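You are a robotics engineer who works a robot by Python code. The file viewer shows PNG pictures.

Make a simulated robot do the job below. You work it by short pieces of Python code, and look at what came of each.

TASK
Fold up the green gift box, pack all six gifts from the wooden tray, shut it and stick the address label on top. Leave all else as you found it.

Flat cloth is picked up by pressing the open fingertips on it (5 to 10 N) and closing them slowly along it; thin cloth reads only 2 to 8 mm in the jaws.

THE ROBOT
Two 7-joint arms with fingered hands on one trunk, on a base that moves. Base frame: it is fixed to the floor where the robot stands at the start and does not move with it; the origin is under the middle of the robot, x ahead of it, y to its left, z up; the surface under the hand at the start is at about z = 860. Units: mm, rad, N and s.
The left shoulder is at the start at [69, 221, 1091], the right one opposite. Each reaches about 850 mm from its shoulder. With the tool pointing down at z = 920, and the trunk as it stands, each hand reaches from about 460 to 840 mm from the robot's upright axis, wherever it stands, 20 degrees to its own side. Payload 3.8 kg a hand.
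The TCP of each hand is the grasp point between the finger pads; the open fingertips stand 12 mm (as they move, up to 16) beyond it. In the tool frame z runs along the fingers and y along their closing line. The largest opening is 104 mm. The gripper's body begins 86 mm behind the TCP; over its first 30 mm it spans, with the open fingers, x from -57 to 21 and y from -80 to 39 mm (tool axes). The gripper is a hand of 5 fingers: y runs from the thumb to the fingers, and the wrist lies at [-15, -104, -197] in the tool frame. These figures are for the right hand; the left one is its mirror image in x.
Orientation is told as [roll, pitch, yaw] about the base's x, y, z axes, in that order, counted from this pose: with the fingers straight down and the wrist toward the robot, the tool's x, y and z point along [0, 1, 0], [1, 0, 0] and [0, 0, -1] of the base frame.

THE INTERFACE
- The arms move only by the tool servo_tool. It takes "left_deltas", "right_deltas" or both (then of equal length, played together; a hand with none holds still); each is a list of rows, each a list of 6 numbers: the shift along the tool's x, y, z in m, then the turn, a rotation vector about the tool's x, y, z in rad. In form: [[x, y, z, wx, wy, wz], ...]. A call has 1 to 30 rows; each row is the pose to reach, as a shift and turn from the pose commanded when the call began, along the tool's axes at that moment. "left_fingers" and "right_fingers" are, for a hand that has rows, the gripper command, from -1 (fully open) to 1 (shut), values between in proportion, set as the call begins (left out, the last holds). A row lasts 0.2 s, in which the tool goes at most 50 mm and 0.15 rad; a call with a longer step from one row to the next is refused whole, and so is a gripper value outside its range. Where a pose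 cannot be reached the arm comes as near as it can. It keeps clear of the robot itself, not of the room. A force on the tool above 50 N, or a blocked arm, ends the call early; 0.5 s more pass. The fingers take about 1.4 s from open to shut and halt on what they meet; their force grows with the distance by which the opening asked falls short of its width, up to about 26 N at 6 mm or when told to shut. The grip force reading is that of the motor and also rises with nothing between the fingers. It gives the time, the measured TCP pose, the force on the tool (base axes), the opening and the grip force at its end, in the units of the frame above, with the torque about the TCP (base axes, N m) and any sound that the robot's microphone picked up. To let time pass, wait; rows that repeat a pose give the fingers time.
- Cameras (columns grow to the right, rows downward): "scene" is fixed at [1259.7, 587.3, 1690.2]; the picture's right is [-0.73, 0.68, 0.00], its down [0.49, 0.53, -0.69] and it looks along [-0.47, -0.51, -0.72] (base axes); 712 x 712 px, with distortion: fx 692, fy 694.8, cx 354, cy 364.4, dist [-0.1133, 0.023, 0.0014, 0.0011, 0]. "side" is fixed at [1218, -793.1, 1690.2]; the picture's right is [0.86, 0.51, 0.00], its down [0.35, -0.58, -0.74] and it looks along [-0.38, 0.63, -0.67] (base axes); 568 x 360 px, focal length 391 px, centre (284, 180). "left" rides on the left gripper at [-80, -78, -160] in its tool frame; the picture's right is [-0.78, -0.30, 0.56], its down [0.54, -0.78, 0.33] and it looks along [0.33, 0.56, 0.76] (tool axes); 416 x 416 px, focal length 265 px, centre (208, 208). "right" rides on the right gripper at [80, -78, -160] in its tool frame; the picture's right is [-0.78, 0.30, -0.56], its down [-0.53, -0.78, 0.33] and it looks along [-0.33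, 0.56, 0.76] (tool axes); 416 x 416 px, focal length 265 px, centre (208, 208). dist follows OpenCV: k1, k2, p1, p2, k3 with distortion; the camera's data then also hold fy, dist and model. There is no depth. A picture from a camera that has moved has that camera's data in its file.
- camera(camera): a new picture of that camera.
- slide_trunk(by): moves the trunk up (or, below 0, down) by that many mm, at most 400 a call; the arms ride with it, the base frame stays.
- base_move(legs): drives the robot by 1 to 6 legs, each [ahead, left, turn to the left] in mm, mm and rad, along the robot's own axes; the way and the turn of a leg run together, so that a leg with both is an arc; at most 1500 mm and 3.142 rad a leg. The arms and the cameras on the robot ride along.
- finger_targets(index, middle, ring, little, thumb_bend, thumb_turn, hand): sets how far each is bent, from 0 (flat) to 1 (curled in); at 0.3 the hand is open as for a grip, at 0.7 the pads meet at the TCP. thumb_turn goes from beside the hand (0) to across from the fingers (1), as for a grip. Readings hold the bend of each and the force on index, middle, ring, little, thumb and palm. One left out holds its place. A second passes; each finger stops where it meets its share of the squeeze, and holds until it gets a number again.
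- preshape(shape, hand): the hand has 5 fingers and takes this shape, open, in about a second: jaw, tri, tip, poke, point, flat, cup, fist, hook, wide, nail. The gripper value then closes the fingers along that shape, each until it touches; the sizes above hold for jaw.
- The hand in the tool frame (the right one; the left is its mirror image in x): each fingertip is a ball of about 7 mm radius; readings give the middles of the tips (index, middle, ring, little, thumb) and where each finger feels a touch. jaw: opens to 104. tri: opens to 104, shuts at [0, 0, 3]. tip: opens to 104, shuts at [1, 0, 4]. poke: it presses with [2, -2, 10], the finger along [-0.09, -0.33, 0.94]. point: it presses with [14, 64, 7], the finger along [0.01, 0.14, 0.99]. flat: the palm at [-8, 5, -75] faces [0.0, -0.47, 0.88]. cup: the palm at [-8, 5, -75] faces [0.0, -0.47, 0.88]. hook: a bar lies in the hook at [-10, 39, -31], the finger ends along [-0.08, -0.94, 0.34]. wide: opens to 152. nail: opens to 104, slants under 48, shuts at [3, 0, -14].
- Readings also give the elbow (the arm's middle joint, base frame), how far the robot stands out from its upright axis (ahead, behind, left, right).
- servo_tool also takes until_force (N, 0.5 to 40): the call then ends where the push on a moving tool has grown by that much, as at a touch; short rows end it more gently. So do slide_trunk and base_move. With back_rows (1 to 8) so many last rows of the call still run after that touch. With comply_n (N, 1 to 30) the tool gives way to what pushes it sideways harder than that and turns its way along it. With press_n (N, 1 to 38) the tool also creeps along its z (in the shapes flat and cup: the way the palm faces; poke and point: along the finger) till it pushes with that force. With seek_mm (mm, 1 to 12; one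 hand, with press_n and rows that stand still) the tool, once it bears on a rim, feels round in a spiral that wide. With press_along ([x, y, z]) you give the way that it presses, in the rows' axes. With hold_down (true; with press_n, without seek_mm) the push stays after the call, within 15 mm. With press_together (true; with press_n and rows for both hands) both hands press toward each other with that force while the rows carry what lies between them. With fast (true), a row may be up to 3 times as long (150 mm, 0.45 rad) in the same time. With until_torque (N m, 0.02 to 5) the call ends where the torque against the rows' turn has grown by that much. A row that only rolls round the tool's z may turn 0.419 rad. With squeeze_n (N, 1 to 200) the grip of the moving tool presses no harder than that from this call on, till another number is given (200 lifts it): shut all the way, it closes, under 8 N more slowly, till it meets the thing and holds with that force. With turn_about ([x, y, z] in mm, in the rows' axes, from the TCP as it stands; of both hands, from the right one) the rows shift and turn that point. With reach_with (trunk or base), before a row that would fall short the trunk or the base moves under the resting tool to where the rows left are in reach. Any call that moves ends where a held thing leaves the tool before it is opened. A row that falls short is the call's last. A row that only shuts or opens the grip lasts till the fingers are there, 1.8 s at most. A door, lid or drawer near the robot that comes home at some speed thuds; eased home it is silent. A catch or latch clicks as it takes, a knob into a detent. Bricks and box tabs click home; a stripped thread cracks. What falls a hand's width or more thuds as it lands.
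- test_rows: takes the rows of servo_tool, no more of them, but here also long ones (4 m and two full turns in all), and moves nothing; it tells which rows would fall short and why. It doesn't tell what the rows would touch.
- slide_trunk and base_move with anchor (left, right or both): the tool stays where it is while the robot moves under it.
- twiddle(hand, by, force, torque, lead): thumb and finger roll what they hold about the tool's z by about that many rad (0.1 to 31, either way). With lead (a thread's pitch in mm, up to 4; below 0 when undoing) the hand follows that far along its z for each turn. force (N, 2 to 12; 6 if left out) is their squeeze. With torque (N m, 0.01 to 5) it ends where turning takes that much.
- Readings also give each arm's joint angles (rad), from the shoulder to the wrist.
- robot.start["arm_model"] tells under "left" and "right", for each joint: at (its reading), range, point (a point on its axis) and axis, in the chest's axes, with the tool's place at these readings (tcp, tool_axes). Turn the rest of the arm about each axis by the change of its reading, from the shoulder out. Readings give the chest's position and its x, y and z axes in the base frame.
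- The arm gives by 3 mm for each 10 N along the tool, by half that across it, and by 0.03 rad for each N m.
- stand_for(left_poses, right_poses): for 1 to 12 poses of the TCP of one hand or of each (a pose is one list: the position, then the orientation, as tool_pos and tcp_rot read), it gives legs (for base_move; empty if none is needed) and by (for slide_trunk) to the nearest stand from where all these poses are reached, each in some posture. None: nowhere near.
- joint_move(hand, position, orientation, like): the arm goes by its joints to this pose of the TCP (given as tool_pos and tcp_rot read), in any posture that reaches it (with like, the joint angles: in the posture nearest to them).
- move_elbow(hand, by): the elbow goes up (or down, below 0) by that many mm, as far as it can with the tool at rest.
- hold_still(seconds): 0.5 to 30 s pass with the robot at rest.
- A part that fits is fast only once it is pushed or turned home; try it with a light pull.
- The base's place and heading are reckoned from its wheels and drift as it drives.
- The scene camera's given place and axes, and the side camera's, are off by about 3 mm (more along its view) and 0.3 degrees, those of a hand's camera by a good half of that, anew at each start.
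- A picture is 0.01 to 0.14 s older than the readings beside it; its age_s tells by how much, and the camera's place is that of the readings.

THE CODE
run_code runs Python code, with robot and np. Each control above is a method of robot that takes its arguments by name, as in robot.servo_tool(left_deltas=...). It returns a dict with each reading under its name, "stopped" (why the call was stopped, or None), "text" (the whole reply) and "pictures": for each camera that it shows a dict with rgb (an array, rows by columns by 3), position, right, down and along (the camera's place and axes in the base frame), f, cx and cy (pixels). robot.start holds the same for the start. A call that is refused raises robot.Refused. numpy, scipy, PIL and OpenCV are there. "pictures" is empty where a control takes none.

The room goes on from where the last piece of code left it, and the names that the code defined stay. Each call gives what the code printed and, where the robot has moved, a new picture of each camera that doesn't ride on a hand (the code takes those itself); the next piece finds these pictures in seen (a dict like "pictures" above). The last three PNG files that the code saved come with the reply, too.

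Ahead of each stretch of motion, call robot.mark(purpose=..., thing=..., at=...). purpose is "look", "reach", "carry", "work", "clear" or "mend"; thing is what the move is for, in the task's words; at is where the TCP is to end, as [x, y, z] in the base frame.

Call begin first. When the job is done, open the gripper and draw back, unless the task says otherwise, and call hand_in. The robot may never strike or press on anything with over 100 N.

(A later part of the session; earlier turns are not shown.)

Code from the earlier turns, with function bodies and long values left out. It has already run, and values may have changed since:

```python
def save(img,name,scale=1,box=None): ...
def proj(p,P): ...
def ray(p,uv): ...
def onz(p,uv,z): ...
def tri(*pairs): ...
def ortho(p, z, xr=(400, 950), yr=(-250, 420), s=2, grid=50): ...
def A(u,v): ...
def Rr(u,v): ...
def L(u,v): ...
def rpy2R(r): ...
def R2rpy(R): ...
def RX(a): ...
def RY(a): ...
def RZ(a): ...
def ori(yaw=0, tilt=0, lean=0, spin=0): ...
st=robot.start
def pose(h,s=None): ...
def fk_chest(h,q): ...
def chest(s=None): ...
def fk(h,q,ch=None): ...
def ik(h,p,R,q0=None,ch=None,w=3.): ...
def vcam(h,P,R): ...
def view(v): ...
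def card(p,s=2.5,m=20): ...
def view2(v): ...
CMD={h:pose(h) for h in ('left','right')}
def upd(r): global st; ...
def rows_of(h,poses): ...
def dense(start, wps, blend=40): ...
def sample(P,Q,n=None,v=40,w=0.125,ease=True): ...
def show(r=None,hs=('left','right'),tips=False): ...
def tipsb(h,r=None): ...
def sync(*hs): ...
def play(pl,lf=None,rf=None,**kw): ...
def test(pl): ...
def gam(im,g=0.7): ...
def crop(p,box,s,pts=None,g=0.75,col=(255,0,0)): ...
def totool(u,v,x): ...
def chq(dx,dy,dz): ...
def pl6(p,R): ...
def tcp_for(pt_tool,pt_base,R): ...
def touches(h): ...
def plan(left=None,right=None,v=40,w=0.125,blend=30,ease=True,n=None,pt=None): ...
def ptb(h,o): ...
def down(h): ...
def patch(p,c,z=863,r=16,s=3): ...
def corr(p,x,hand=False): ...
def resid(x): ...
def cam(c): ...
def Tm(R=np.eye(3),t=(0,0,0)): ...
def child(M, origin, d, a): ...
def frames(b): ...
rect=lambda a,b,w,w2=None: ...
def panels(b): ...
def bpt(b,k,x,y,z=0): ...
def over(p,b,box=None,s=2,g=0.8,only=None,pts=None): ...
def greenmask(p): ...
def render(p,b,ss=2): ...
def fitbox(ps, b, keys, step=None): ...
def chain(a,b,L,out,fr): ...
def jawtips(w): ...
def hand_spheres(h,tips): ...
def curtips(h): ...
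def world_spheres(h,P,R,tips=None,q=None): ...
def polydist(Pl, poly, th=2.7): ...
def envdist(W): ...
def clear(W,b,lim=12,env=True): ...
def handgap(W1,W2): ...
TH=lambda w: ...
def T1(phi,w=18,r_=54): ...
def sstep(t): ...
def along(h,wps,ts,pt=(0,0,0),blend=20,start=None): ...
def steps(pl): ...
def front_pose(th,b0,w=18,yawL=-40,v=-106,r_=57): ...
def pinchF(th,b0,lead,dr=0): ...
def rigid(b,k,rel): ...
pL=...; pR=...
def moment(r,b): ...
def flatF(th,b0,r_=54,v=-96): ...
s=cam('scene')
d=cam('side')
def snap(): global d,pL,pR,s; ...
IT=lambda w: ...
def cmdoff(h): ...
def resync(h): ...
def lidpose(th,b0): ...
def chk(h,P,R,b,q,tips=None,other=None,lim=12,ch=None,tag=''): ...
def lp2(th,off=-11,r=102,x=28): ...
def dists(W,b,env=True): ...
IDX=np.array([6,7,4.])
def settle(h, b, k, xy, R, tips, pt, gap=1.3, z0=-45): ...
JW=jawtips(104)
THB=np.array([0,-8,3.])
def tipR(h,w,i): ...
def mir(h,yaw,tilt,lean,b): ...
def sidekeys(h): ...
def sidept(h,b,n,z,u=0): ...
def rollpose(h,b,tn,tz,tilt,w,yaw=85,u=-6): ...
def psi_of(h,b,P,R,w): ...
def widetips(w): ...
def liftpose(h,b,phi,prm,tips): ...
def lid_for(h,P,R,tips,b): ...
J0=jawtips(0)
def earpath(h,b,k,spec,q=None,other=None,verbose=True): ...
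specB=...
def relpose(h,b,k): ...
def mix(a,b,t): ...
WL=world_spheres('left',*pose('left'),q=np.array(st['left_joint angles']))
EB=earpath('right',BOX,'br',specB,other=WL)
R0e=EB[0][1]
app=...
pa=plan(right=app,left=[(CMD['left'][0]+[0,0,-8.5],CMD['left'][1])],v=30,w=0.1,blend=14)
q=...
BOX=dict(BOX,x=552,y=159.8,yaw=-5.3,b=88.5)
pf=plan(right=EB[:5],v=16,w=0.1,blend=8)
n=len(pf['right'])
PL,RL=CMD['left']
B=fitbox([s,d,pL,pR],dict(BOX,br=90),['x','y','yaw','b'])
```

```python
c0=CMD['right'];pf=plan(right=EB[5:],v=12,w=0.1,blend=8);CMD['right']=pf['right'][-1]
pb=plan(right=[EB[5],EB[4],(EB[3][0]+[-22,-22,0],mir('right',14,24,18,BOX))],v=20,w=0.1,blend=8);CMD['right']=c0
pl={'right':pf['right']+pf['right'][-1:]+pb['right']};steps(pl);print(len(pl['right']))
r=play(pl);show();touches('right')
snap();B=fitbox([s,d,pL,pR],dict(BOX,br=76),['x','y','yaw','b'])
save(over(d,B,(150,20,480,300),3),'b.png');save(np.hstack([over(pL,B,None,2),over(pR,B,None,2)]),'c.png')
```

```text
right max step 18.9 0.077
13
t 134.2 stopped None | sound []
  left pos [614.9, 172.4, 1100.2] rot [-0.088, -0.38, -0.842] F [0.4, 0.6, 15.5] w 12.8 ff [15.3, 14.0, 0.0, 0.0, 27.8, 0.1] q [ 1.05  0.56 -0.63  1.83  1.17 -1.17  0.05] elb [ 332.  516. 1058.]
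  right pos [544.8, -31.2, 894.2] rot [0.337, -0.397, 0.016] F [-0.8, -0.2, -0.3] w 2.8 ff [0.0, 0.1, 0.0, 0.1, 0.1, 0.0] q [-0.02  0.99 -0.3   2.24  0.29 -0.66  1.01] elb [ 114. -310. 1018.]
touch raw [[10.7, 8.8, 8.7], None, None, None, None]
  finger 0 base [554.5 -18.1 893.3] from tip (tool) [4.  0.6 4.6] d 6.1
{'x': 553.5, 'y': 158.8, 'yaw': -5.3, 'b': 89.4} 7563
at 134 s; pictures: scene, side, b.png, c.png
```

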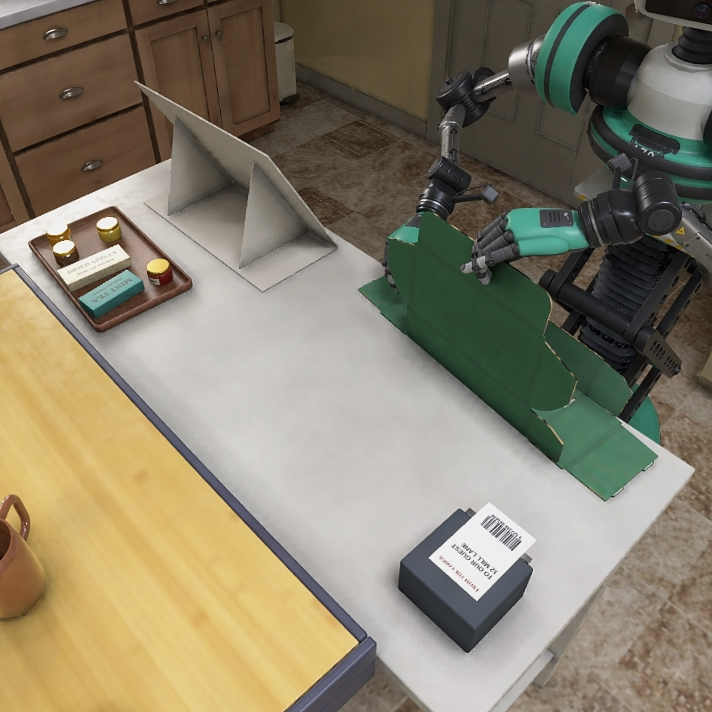

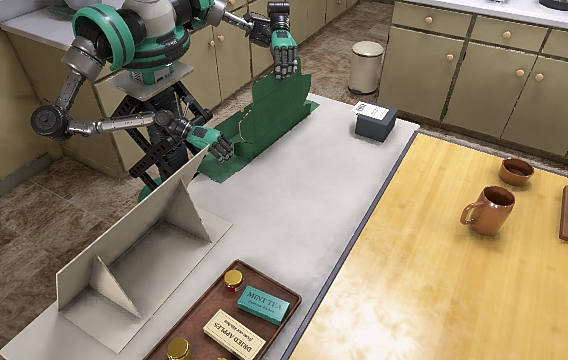

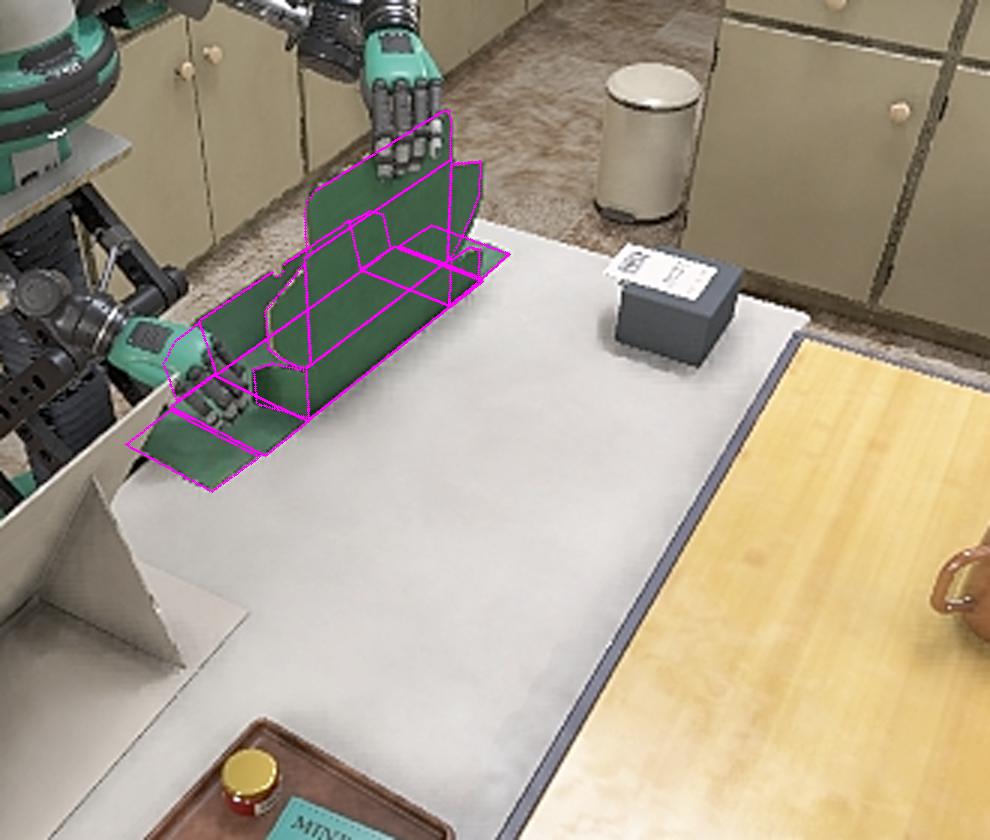

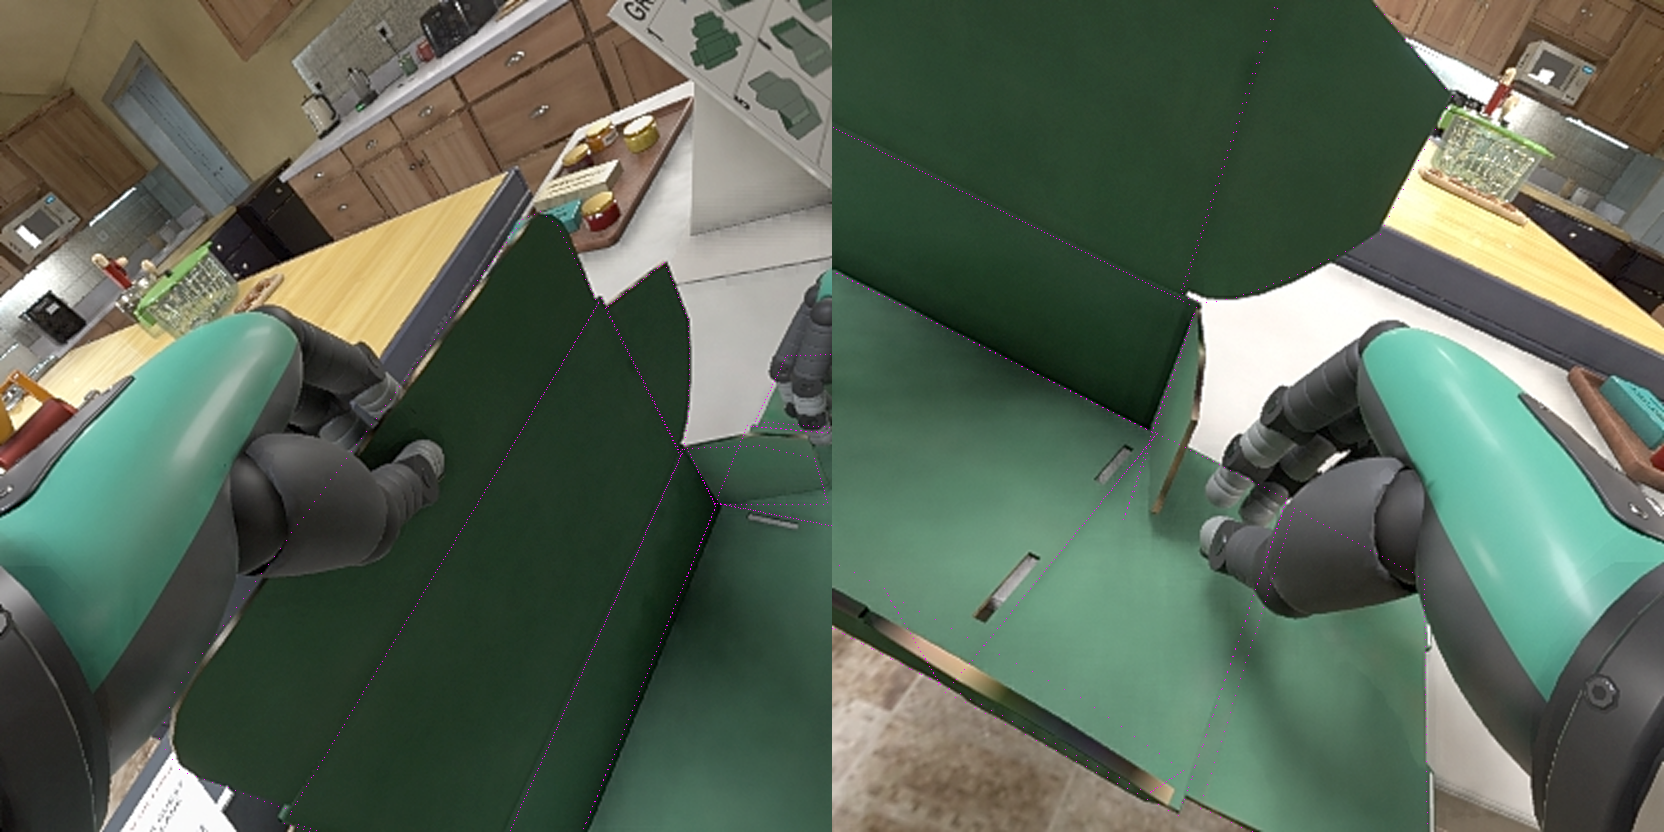

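```python
BOX.update(br=74,b=89,x=552,y=159.6,yaw=-5.4)
o0,o1=(28,30,14),(40,14,10)
f=lambda t:tuple(np.array(o0)*(1-t)+np.array(o1)*t)
specF=[(0,f(0),IDX,(40,-24)),(22,f(.1),IDX,(41,-24)),(45,f(.25),IDX,(42,-24)),(70,f(.45),IDX,(44,-24)),(90,f(.6),IDX,(45,-24)),(115,f(.8),(IDX+THB)/2,(44,-24)),(139,f(1),THB,(42,-24))]
def earpath(h,b,k,spec,q=None,other=None,verbose=True):
    out=[];q=np.array(st[h+'_joint angles']) if q is None else q;m=np.array([-1,1,1]) if h=='left' else np.ones(3)
    for a,o,pt,xy in spec:
        R=mir(h,*o,b);bb=dict(b,**{k:a});P,nm,c=settle(h,bb,k,xy,R,J0,np.array(pt)*m,z0=-58);out.append((P,R))
        if verbose:q=chk(h,P,R,bb,q,J0,other,tag=f'{a} {nm}{c[:2]}')
    return out
EF=earpath('right',BOX,'fr',specF,other=WL)
Rf=EF[0][1]
app=[(np.array([510,-78,892.]),mir('right',22,28,16,BOX)),(np.array([440,-82,884.]),Rf),(EF[0][0]+[-12,-25,0],Rf),(EF[0][0]+[-8,0,0],Rf)]
pa=plan(right=app,v=30,w=0.1,blend=14);steps(pa);q=np.array(st['right_joint angles'])
for P,R in pa['right']:q=chk('right',P,R,BOX,q,J0,WL,lim=15)
c0=CMD['right'];CMD['right']=pa['right'][-1];pf=plan(right=EF,v=16,w=0.1,blend=8);CMD['right']=c0
r=robot.test_rows(right_deltas=rows_of('right',pa['right']+pf['right']));print(len(pa['right']),len(pf['right']),r['text'][:600])
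```

```text
0 mid[ 58. -56.] [414. -14. 875.] ik 0.0 0.0 m 0.0 [-0.21  1.6  -0.63  2.48 -0.91 -0.59  2.24] gap 302 | mid-fr:1 ring-fr:2
22 mid[ 68. -56.] [439. -27. 881.] ik 0.0 0.0 m 0.05 [-0.17  1.63 -0.56  2.43 -0.81 -0.47  2.23] gap 288 | mid-fr:1 ring-ir:11 ring-or:11 ring-sr:11
45 mid[ 68. -38.] [470. -24. 889.] ik 0.0 0.0 m 0.12 [ 0.03  1.52 -0.59  2.37 -0.29 -0.33  1.73] gap 259 | mid-fr:1 idx-fr:6
70 idx[ 50. -39.] [493.  -9. 895.] ik 0.0 0.0 m 0.18 [ 0.39  1.41 -0.82  2.31  0.34 -0.35  1.1 ] gap 230 | idx-fr:1 mid-fr:4
90 idx[ 51. -39.] [503.   6. 897.] ik 0.0 0.0 m 0.21 [ 0.54  1.33 -0.91  2.27  0.59 -0.43  0.85] gap 210 | idx-fr:1 mid-br:9 mid-fr:9 ring-br:9
115 idx[ 51. -25.] [510.  29. 900.] ik 0.0 0.0 m 0.25 [ 0.66  1.23 -0.96  2.24  0.76 -0.56  0.68] gap 187 | lit-br:-3 idx-fr:1 ring-br:1 thumb-fr:8
139 thumb[ 29. -44.] [509.  53. 900.] ik 0.0 0.0 m 0.27 [ 0.74  1.13 -1.    2.22  0.82 -0.68  0.6 ] gap 172 | idx-fr:1 thumb-fr:1 lit-br:10
right max step 28.3 0.064
 [538. -43. 892.] ik 0.0 0.0 m 0.24 [-0.09  1.05 -0.25  2.24  0.3  -0.57  1.01] gap 242 | 
 [523. -62. 892.] ik 0.0 0.0 m 0.23 [-0.27  1.14 -0.11  2.26  0.32 -0.43  1.02] gap 263 | 
 [501. -78. 891.] ik 0.0 0.0 m 0.21 [-0.55  1.18  0.12  2.27  0.34 -0.28  0.98] gap 286 | thumb-ir:15
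 [473. -80. 888.] ik 0.0 0.0 m 0.16 [-0.78  1.15  0.29  2.32  0.33 -0.2   0.93] gap 303 | thumb-ir:12 mid-ir:15
 [445. -81. 884.] ik 0.0 0.0 m 0.12 [-0.95  1.08  0.4   2.36  0.5  -0.13  0.67] gap 320 | ring-ir:12 mid-ir:13
 [424. -64. 880.] ik 0.0 0.0 m 0.06 [-0.97  1.    0.36  2.42  0.45 -0.15  0.63] gap 323 | 
 [406. -42. 875.] ik 0.0 0.0 m 0.01 [-0.95  0.92  0.27  2.47  0.37 -0.19  0.59] gap 324 | 
 [405. -22. 875.] ik 1.6 0.01 m 0.0 [-0.85  0.8   0.17  2.48  0.53 -0.26  0.32] gap 314 | mid-fr:11 ring-fr:15
 [406. -14. 875.] ik 2.3 0.01 m 0.0 [-0.79  0.65  0.14  2.48  0.73 -0.35  0.04] gap 308 | ring-fr:8 mid-fr:9
9 12 every row is in reach
right fingertips at the last pose, as now bent (base frame): [[512.0, 64.0, 901.0], [522.0, 50.0, 898.0], [531.0, 37.0, 899.0], [540.0, 21.0, 908.0], [501.0, 50.0, 897.0]]
at 134 s; pictures: scene, side
```

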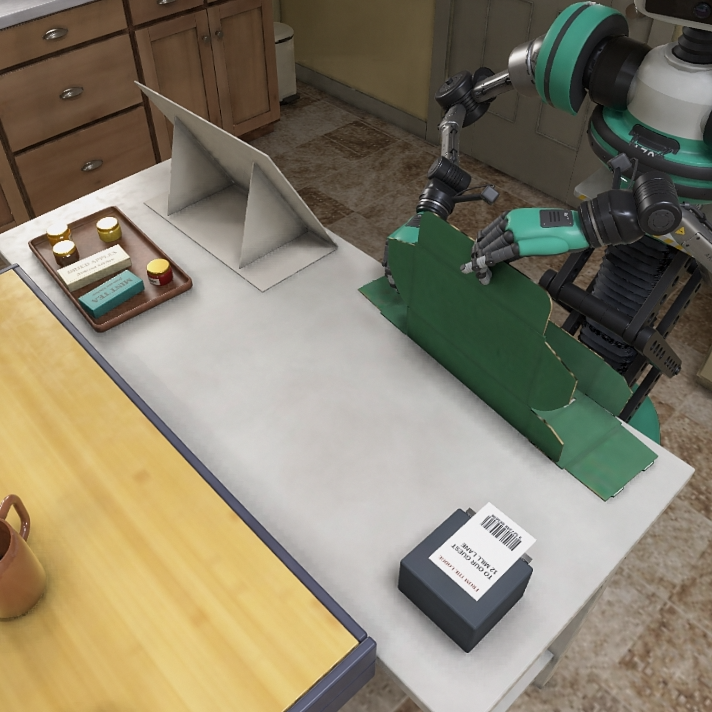

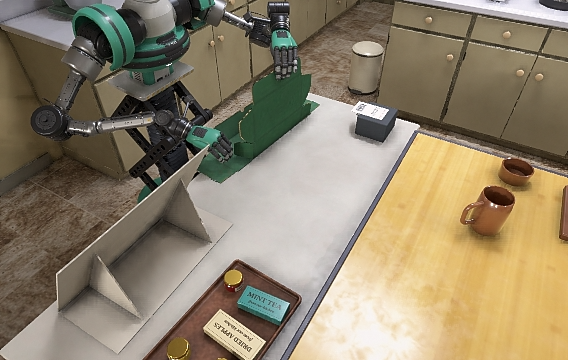

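```python
specF[-1]=(142,f(1),THB,(42,-24));EF=earpath('right',BOX,'fr',specF,verbose=False)
app=[(np.array([510,-76,896.]),mir('right',22,28,16,BOX)),(np.array([442,-80,889.]),Rf),(EF[0][0]+[-8,-25,4],Rf),(EF[0][0]+[-5,0,2],Rf)]
pa=plan(right=app,v=32,w=0.1,blend=14)
c0=CMD['right'];CMD['right']=pa['right'][-1];pf=plan(right=EF[1:],v=16,w=0.1,blend=8);CMD['right']=pf['right'][-1]
pb=plan(right=[EF[5],EF[4],(EF[3][0]+[0,-26,2],mir('right',32,28,10,BOX))],v=20,w=0.1,blend=8);CMD['right']=c0
pl={'right':pa['right']+pf['right']+pf['right'][-1:]+pb['right']};steps(pl);print(len(pl['right']))
robot.mark(purpose='work',thing='right front ear of the gift box',at=EF[-1][0].round().tolist())
r=play(pl);show()
snap();B=fitbox([s,d,pL,pR],dict(BOX,fr=74),['x','y','yaw','b','f','fr'])
save(over(d,B,(150,20,480,300),3),'b.png');save(np.hstack([over(pL,B,None,2),over(pR,B,None,2)]),'c.png')
```

```text
right max step 31.9 0.067
28
t 140.3 stopped None | sound []
  left pos [614.9, 172.4, 1100.0] rot [-0.088, -0.38, -0.842] F [1.2, 0.8, 15.6] w 12.8 ff [15.0, 14.0, 0.1, 0.0, 27.4, 0.0] q [ 1.05  0.56 -0.63  1.83  1.17 -1.17  0.05] elb [ 333.  515. 1061.]
  right pos [491.8, -35.0, 899.0] rot [0.196, -0.483, 0.372] F [0.1, -0.2, -0.5] w 3.6 ff [0.1, 0.1, 0.0, 0.0, 0.0, 0.0] q [-0.36  1.31 -0.1   2.32  0.24 -0.29  1.02] elb [  99. -351. 1106.]
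{'x': 552.4, 'y': 159.2, 'yaw': -5.6, 'b': 89.0, 'f': 74.4, 'fr': 78.4} 6136
at 140 s; pictures: scene, side, b.png, c.png
```

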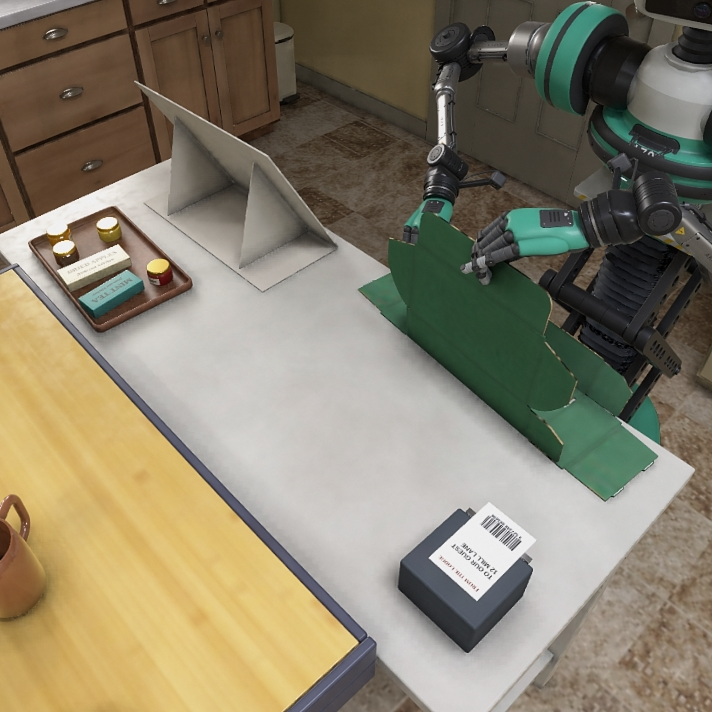

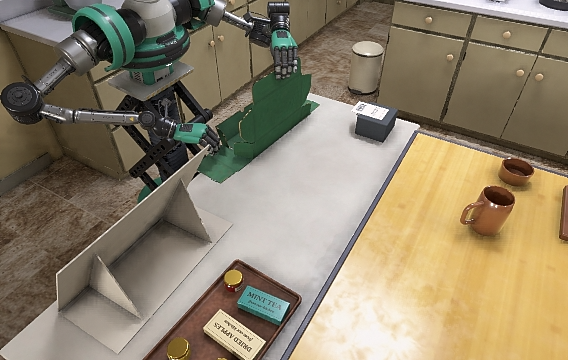

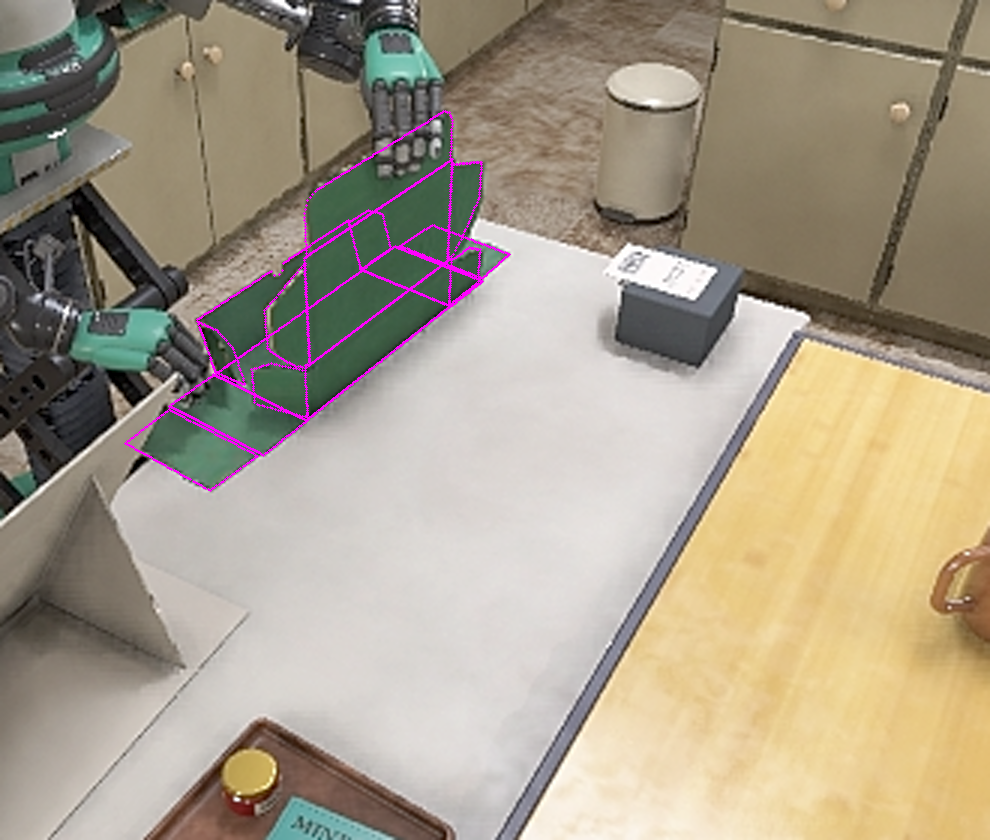

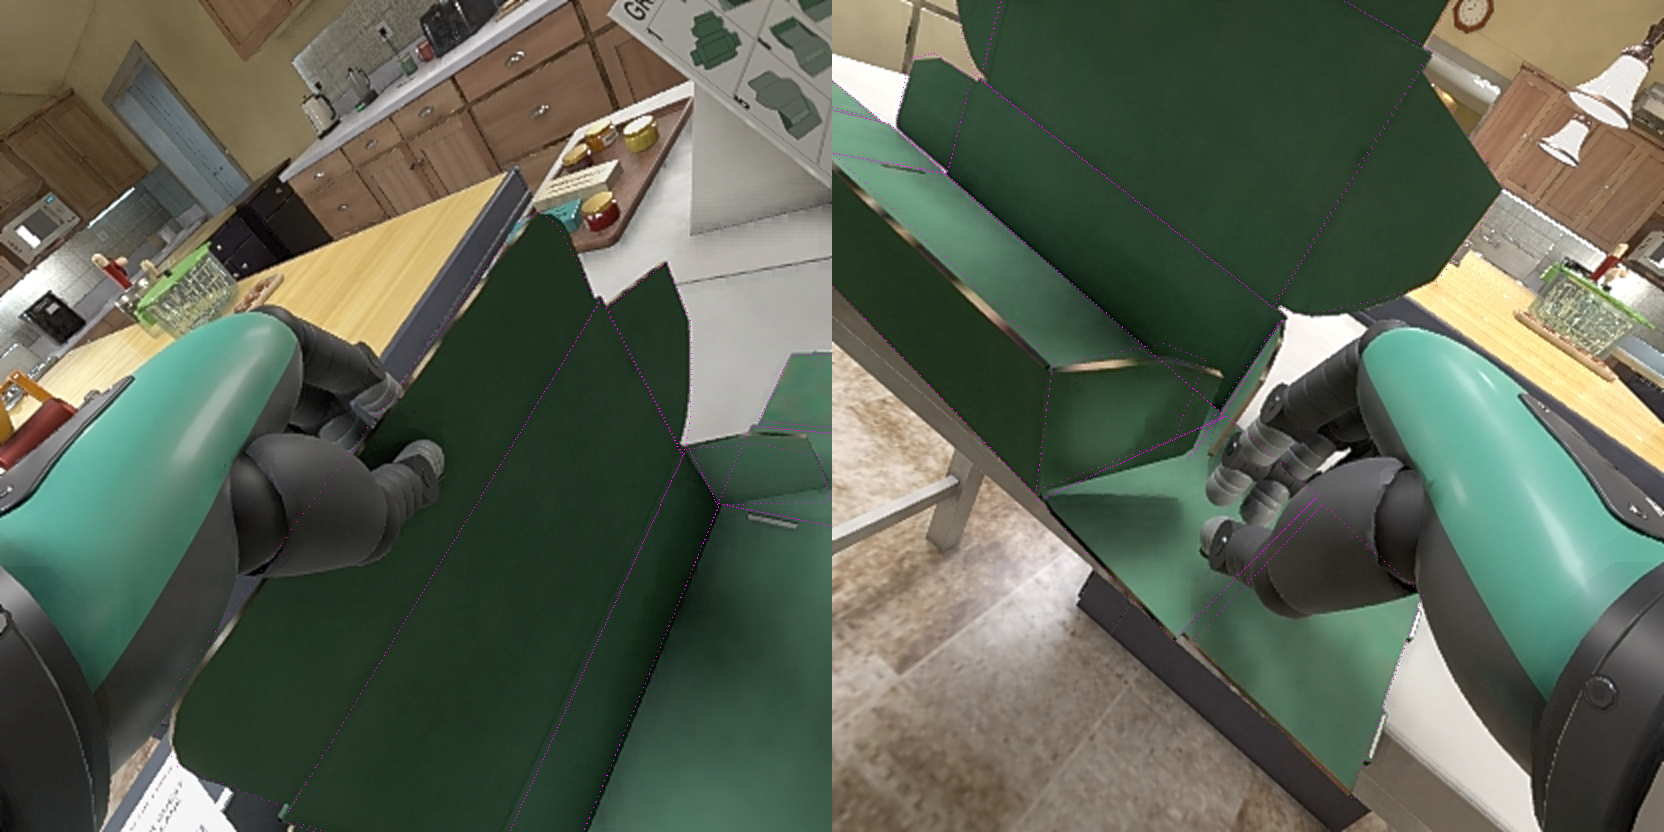

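```python
BOX.update(fr=72,f=74.5,x=552.2,y=159.4,yaw=-5.5,b=89)
prm=dict(yaw=[30,36,52,70,80],tilt=[48,46,42,40,38],lean=[0,0,-2,-2,0],u=[-53,-46,-30,-10,2],rho=[36,36,38,40,42])
def liftpose(h,b,phi,prm,tips):
    ko,ks,ki,po,pi_=sidekeys(h);sg=1 if h=='right' else -1
    X=[0,20,45,70,90];I=lambda v:np.interp(phi,X,v)
    R=mir(h,I(prm['yaw']),I(prm['tilt']),I(prm['lean']),b);bb=dict(b,**{ko:phi})
    u=I(prm['u'])*sg;rho=I(prm['rho']);pt=tips[prm.get('f',1)]*[sg,1,1]
    P,nm,c=settle(h,bb,pi_,(rho,u),R,tips,pt,z0=-45)
    return bb,P,R,nm,c
BL=dict(BOX,b=77);q=np.array([-0.56,0.3,0.31,1.9,2.15,-0.73,-1.84]);LP=[]
for phi in (0,8,16,25,35,45,58,70,80,88):
    bb,P,R,nm,c=liftpose('right',BL,phi,prm,JW);LP.append((P,R))
    if phi>60:bb.update(br=90,fr=90)
    q=chk('right',P,R,bb,q,JW,tag=f'{phi} {nm}{c[:2]}',lim=14)
R0l=LP[0][1];fw=np.array([np.cos(.43),np.sin(.43),0])
app=[(np.array([430,-85,880.]),mir('right',31,38,5,BOX)),(LP[0][0]+[-42,-12,22],R0l),(LP[0][0]+[-36,-10,-14],R0l),(LP[0][0]+[0,0,-9],R0l)]
pa=plan(right=app,v=28,w=0.1,blend=12);steps(pa);q=np.array(st['right_joint angles'])
for i,(P,R) in enumerate(pa['right']):q=chk('right',P,R,BOX,q,jawtips(min(104,15*(i+1))),WL,lim=15)
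r=robot.test_rows(right_deltas=rows_of('right',pa['right']+LP));print(len(pa['right']),r['text'][:600])
```

```text
0 ring[ 64. -68.] [432. -95. 784.] ik 0.0 0.0 m 0.51 [-0.61  0.18  0.28  1.95  2.12 -0.64 -1.91]  | ring-ir:1 mid-ir:2 lit-ir:6 ring-table:12
8 mid[ 51. -69.] [ 434. -101.  801.] ik 0.0 0.0 m 0.49 [-0.63  0.26  0.29  2.    2.11 -0.63 -1.82]  | mid-ir:1 ring-ir:2 ring-table:9 lit-ir:12 lit-table:13 mid-table:14
16 mid[ 60. -72.] [ 437. -105.  818.] ik 0.0 0.0 m 0.45 [-0.64  0.33  0.31  2.03  2.1  -0.62 -1.74]  | mid-ir:1 ring-ir:6 ring-table:6 mid-table:11
25 mid[ 66. -66.] [ 442. -109.  838.] ik 0.0 0.0 m 0.43 [-0.63  0.44  0.33  2.06  2.1  -0.64 -1.65]  | mid-ir:1 ring-ir:13
35 mid[ 73. -57.] [ 450. -109.  865.] ik 0.0 0.0 m 0.41 [-0.6   0.58  0.36  2.07  2.1  -0.69 -1.54]  | mid-ir:1 idx-ir:13
45 mid[ 69. -43.] [ 460. -102.  891.] ik 0.0 0.0 m 0.4 [-0.55  0.71  0.36  2.08  2.1  -0.73 -1.45]  | mid-ir:1 idx-ir:8 ring-ir:12
58 mid[ 56. -23.] [477. -87. 916.] ik 0.0 0.0 m 0.47 [-0.39  0.85  0.28  2.02  2.14 -0.84 -1.39]  | mid-ir:1 idx-ir:2 ring-ir:10
70 idx[ 38. -26.] [494. -72. 933.] ik 0.0 0.0 m 0.56 [-0.16  0.92  0.14  1.92  2.17 -0.96 -1.36]  | idx-ir:1 mid-ir:3 ring-ir:11
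80 idx[ 40. -21.] [505. -56. 943.] ik 0.0 0.0 m 0.62 [ 0.02  0.93  0.01  1.87  2.15 -1.03 -1.31]  | idx-ir:1 mid-ir:5 ring-ir:11
88 idx[ 42. -16.] [514. -41. 948.] ik 0.0 0.0 m 0.67 [ 0.17  0.91 -0.1   1.81  2.13 -1.09 -1.27]  | idx-ir:1 mid-ir:4 ring-ir:9
right max step 25.5 0.063
 [484. -42. 895.] ik 0.0 0.0 m 0.15 [-0.5   1.26  0.02  2.33  0.2  -0.26  1.  ] gap 263 | thumb-or:14 thumb-sr:14
 [468. -55. 890.] ik 0.0 0.0 m 0.13 [-0.72  1.16  0.19  2.35  0.14 -0.19  0.94] gap 283 | thumb-ir:12
 [448. -71. 885.] ik 0.0 0.0 m 0.12 [-0.88  1.03  0.3   2.36  0.07 -0.08  0.88] gap 302 | 
 [429. -85. 877.] ik 0.0 0.0 m 0.14 [-0.96  0.9   0.33  2.35  0.01  0.05  0.81] gap 323 | 
 [417. -92. 856.] ik 0.0 0.0 m 0.17 [-0.95  0.79  0.27  2.28 -0.05  0.17  0.73] gap 344 | mid-ir:13 ring-ir:15
 [405. -98. 834.] ik 0.0 0.0 m 0.19 [-0.93  0.69  0.23  2.2  -0.08  0.3   0.66] gap 364 | ring-ir:7 mid-ir:11
 [ 393. -105.  812.] ik 0.0 0.0 m 0.22 [-0.9   0.61  0.19  2.1  -0.11  0.43  0.59] gap 383 | ring-ir:14
 [ 393. -106.  787.] ik 0.0 0.0 m 0.28 [-0.84  0.58  0.13  2.   -0.13  0.5   0.55] gap 400 | 
 [ 407. -101.  772.] ik 0.0 0.0 m 0.37 [-0.75  0.58  0.08  1.93 -0.14  0.49  0.55] gap 401 | 
 [424. -97. 774.] ik 0.0 0.0 m 0.43 [-0.7   0.59  0.05  1.92 -0.14  0.45  0.56] gap 389 | ring-ir:13 mid-ir:15
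 [432. -95. 775.] ik 0.0 0.0 m 0.45 [-0.67  0.59  0.04  1.92 -0.14  0.43  0.57] gap 384 | ring-ir:8 mid-ir:10 ring-table:12 lit-ir:15
11 every row is in reach
right fingertips at the last pose, as now bent (base frame): [[510.0, -30.0, 952.0], [526.0, -34.0, 952.0], [541.0, -41.0, 955.0], [555.0, -51.0, 966.0], [512.0, -45.0, 942.0]]
at 140 s; pictures: scene, side
```

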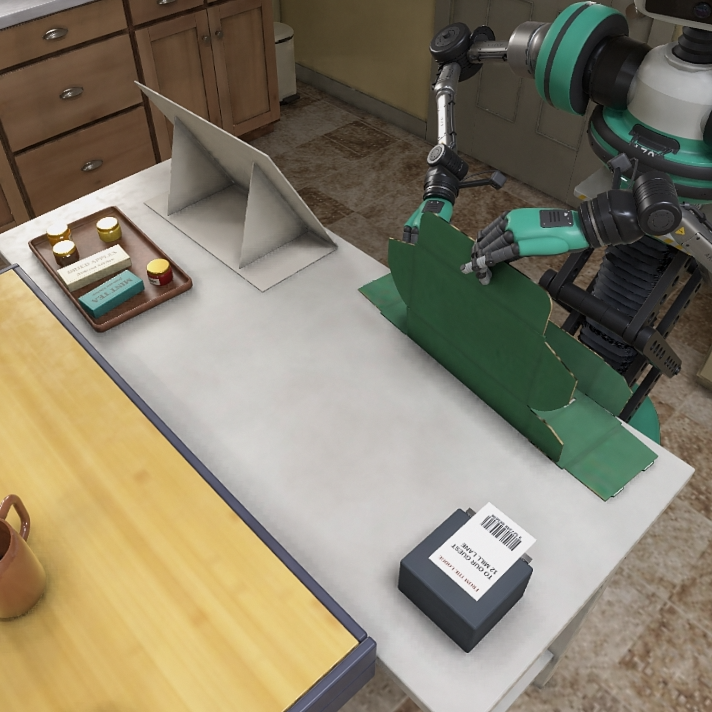

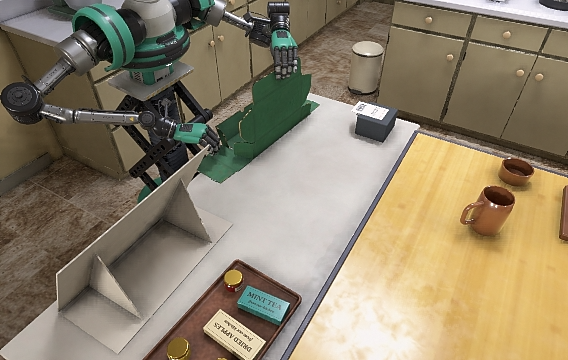

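```python
prm=dict(yaw=[38,42,56,72,82],tilt=[47,45,42,40,38],lean=[0,0,-2,-2,0],u=[-53,-47,-30,-10,2],rho=[32,33,37,40,42])
q=np.array([-0.56,0.3,0.31,1.9,2.15,-0.73,-1.84]);LP=[]
for phi in (0,8,16,25,35,45,58,70,80,88):
    bb,P,R,nm,c=liftpose('right',BL,phi,prm,JW);LP.append((P,R))
    if phi>60:bb.update(br=90,fr=90)
    q=chk('right',P,R,bb,q,JW,tag=f'{phi} {nm}{c[:2]}',lim=14)
R0l=LP[0][1]
app=[(np.array([428,-88,884.]),mir('right',40,36,5,BOX)),(LP[0][0]+[-48,-12,26],R0l),(LP[0][0]+[-42,-10,-14],R0l),(LP[0][0]+[0,0,-9],R0l)]
pa=plan(right=app,v=28,w=0.1,blend=12);steps(pa);q=np.array(st['right_joint angles'])
for i,(P,R) in enumerate(pa['right']):q=chk('right',P,R,BOX,q,jawtips(min(104,15*(i+1))),WL,lim=15)
B5=dict(BOX,br=90,fr=90)
roll=[rollpose('right',B5,tn,tz,tl,w,yaw=85) for tn,tz,tl,w in ((-30,74,38,45),(-11,55,30,45),(-11,44,-2,45),(-11,28,0,10))]
r=robot.test_rows(right_deltas=rows_of('right',pa['right']+LP+roll));print(len(pa['right']),r['text'][:300])
```

```text
0 ring[ 67. -70.] [433. -97. 780.] ik 0.0 0.0 m 0.56 [-0.56  0.29  0.27  1.88  2.13 -0.74 -1.86]  | ring-ir:1 mid-ir:5 lit-ir:9 ring-table:9 lit-table:12
8 ring[ 71. -66.] [ 435. -104.  799.] ik 0.0 0.0 m 0.54 [-0.58  0.36  0.3   1.93  2.12 -0.73 -1.78]  | ring-ir:1 mid-ir:2 ring-table:7 lit-table:9 lit-ir:13 mid-table:14
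16 mid[ 59. -70.] [ 437. -108.  816.] ik 0.0 0.0 m 0.51 [-0.6   0.42  0.31  1.97  2.12 -0.72 -1.71]  | mid-ir:1 ring-table:5 ring-ir:6 lit-table:12 mid-table:12
25 mid[ 66. -64.] [ 442. -111.  838.] ik 0.0 0.0 m 0.48 [-0.59  0.51  0.34  2.    2.12 -0.74 -1.63]  | mid-ir:1 ring-ir:12 ring-table:14
35 mid[ 72. -56.] [ 452. -111.  864.] ik 0.0 0.0 m 0.47 [-0.55  0.62  0.35  2.02  2.12 -0.78 -1.54]  | mid-ir:1 ring-ir:14
45 mid[ 69. -42.] [ 462. -103.  890.] ik 0.0 0.0 m 0.46 [-0.49  0.73  0.35  2.02  2.12 -0.82 -1.47]  | mid-ir:1 idx-ir:8 ring-ir:11
58 mid[ 55. -23.] [479. -89. 916.] ik 0.0 0.0 m 0.51 [-0.33  0.85  0.26  1.97  2.15 -0.91 -1.4 ]  | mid-ir:1 idx-ir:2 ring-ir:10
70 idx[ 38. -26.] [496. -73. 933.] ik 0.0 0.0 m 0.59 [-0.11  0.91  0.11  1.89  2.16 -1.01 -1.37]  | idx-ir:1 mid-ir:2 ring-ir:10
80 idx[ 40. -21.] [506. -56. 943.] ik 0.0 0.0 m 0.65 [ 0.07  0.91 -0.01  1.83  2.15 -1.08 -1.32]  | idx-ir:1 mid-ir:4 ring-ir:9
88 idx[ 42. -16.] [515. -41. 948.] ik 0.0 0.0 m 0.71 [ 0.21  0.89 -0.12  1.78  2.12 -1.15 -1.28]  | idx-ir:1 mid-ir:3 ring-ir:8
right max step 27.3 0.065
 [484. -43. 895.] ik 0.0 0.0 m 0.16 [-0.52  1.3   0.04  2.32  0.22 -0.23  1.01] gap 264 | 
 [466. -57. 892.] ik 0.0 0.0 m 0.16 [-0.8   1.25  0.28  2.33  0.2  -0.11  0.94] gap 282 | thumb-ir:14
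 [445. -74. 887.] ik 0.0 0.0 m 0.1 [-1.02  1.18  0.45  2.32  0.14  0.04  0.9 ] gap 301 | 
 [425. -89. 878.] ik 0.0 0.0 m 0.01 [-1.11  1.1   0.48  2.29  0.09  0.19  0.85] gap 323 | 
 [412. -96. 855.] ik 0.0 0.0 m 0.09 [-1.03  0.98  0.35  2.22  0.04  0.29  0.75] gap 345 | ring-ir:14
 [ 399. -102.  832.] ik 0.0 0.0 m 0.15 [-0.97  0.88  0.26  2.13  0.01  0.41  0.66] gap 367 | ring-ir:10
 [ 387. -108.  808.] ik 0.0 0.0 m 0.2 [-0.92  0.8   0.18  2.03 -0.02  0.53  0.58] gap 388 | 
 [ 389. -108.  781.] ik 0.0 0.0 m 0.3 [-0.83  0.77  0.1   1.93 -0.04  0.58  0.55] gap 404 | 
 [ 407. -103.  768.] ik 0.0 0.0 m 0.41 [-0.72  0.77  0.02  1.87 -0.06  0.57  0.56] gap 402 | 
 [425. -99. 770.] ik 0.0 0.0 m 0.47 [-0.65  0.78 -0.01  1.86 -0.06  0.53  0.58] gap 390 | ring-ir:14
 [433. -97. 771.] ik 0.0 0.0 m 0.5 [-0.62  0.78 -0.03  1.85 -0.06  0.51  0.59] gap 385 | ring-ir:9 ring-table:9 mid-ir:10 lit-table:12
11 every row is in reach
right fingertips at the last pose, as now bent (base frame): [[529.0, 33.0, 892.0], [546.0, 30.0, 891.0], [562.0, 27.0, 895.0], [578.0, 27.0, 907.0], [532.0, 15.0, 892.0]]
at 140 s; pictures: scene, side
```

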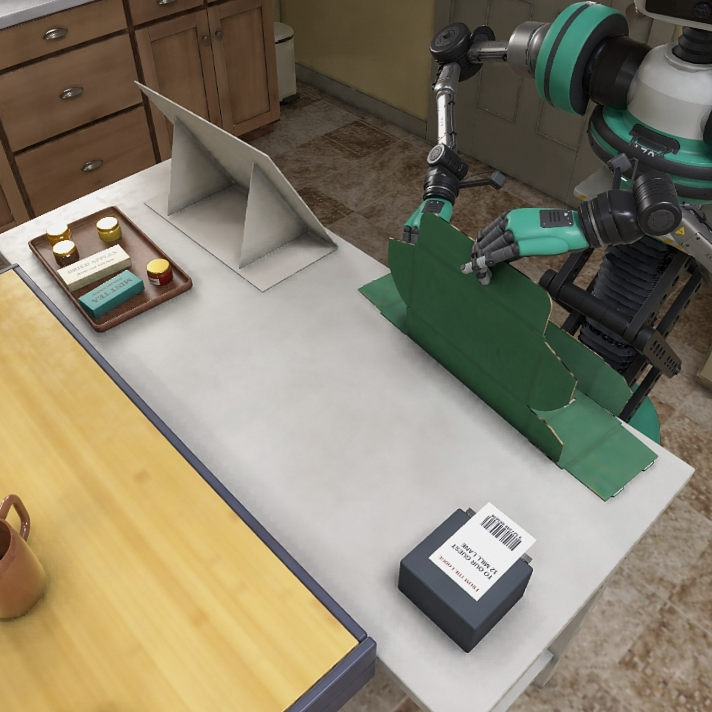

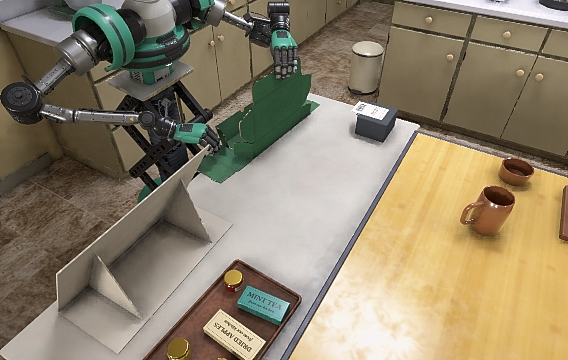

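```python
prm['rho']=[22,24,32,38,42];LP=[liftpose('right',BL,phi,prm,JW)[1:3] for phi in (0,8,16,25,35,45,58,70,80,88)]
R0l=LP[0][1]
app=[(np.array([425,-82,892.]),mir('right',40,36,5,BOX)),(LP[0][0]+[-50,-12,28],R0l),(LP[0][0]+[-42,-10,-14],R0l),(LP[0][0]+[-2,0,-9],R0l)]
pa=plan(right=app,v=28,w=0.1,blend=12);n=len(pa['right'])
PL0=CMD['left'][0]+[0,0,12.];RL0=CMD['left'][1]   # unloaded pose of the left pinch
M=np.eye(4);M[:3,:3]=RL0;M[:3,3]=PL0;relL=np.linalg.inv(frames(BOX)['tuck'])@M
def Lhold(b,depth,B0=None):
    bb=dict(B0 or BOX,b=b);P,R=rigid(bb,'tuck',relL);return P-depth*frames(bb)['tuck'][:3,0],R
pa['left']=[Lhold(89-12*sstep((i+1)/n),12-5.5*min(1,(i+1)/3)) for i in range(n)];steps(pa)
robot.mark(purpose='reach',thing='right side wall of the gift box',at=pa['right'][-1][0].round().tolist())
r=play(pa,rf=-1);show(tips=True)
snap();B=fitbox([s,d,pL,pR],dict(BL),['x','y','yaw','b'])
save(over(s,B,(150,60,712,520),2),'a.png');save(np.hstack([over(pL,B,None,2),over(pR,B,None,2)]),'c.png')
```

```text
right max step 27.5 0.067
left max step 6.6 0.028
t 143.1 stopped None | sound []
  left pos [665.6, 168.6, 1096.8] rot [-0.233, -0.214, -0.805] F [2.2, 2.4, 8.6] w 12.6 ff [15.2, 12.7, 0.1, 0.0, 27.1, 0.0] q [ 1.24  0.39 -0.68  1.42  1.28 -1.31 -0.04] elb [ 371.  468. 1096.]
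    bend [0.53, 0.66, 0.62, 0.32, 0.76, 1.0] tips(base) [[681.6, 143.9, 1100.5], [683.0, 166.1, 1093.7], [697.1, 172.9, 1094.4], [735.5, 163.5, 1116.8], [670.2, 156.6, 1105.3]]
  right pos [431.1, -85.3, 772.4] rot [-0.003, -0.823, 0.568] F [1.0, 0.3, -0.9] w 95.0 ff [0.0, 0.0, 0.0, 0.1, 0.1, 0.0] q [-0.63  0.75 -0.03  1.87 -0.1   0.5   0.6 ] elb [ -11. -267. 1007.]
    bend [0.32, 0.3, 0.3, 0.31, 0.35, 0.97] tips(base) [[462.1, -57.7, 812.8], [474.0, -71.8, 812.4], [481.0, -87.5, 816.8], [475.3, -107.9, 827.5], [398.0, -106.2, 728.5]]
{'x': 552.6, 'y': 159.1, 'yaw': -5.5, 'b': 77.5} 5139
at 146 s; pictures: scene, side, a.png, c.png
```

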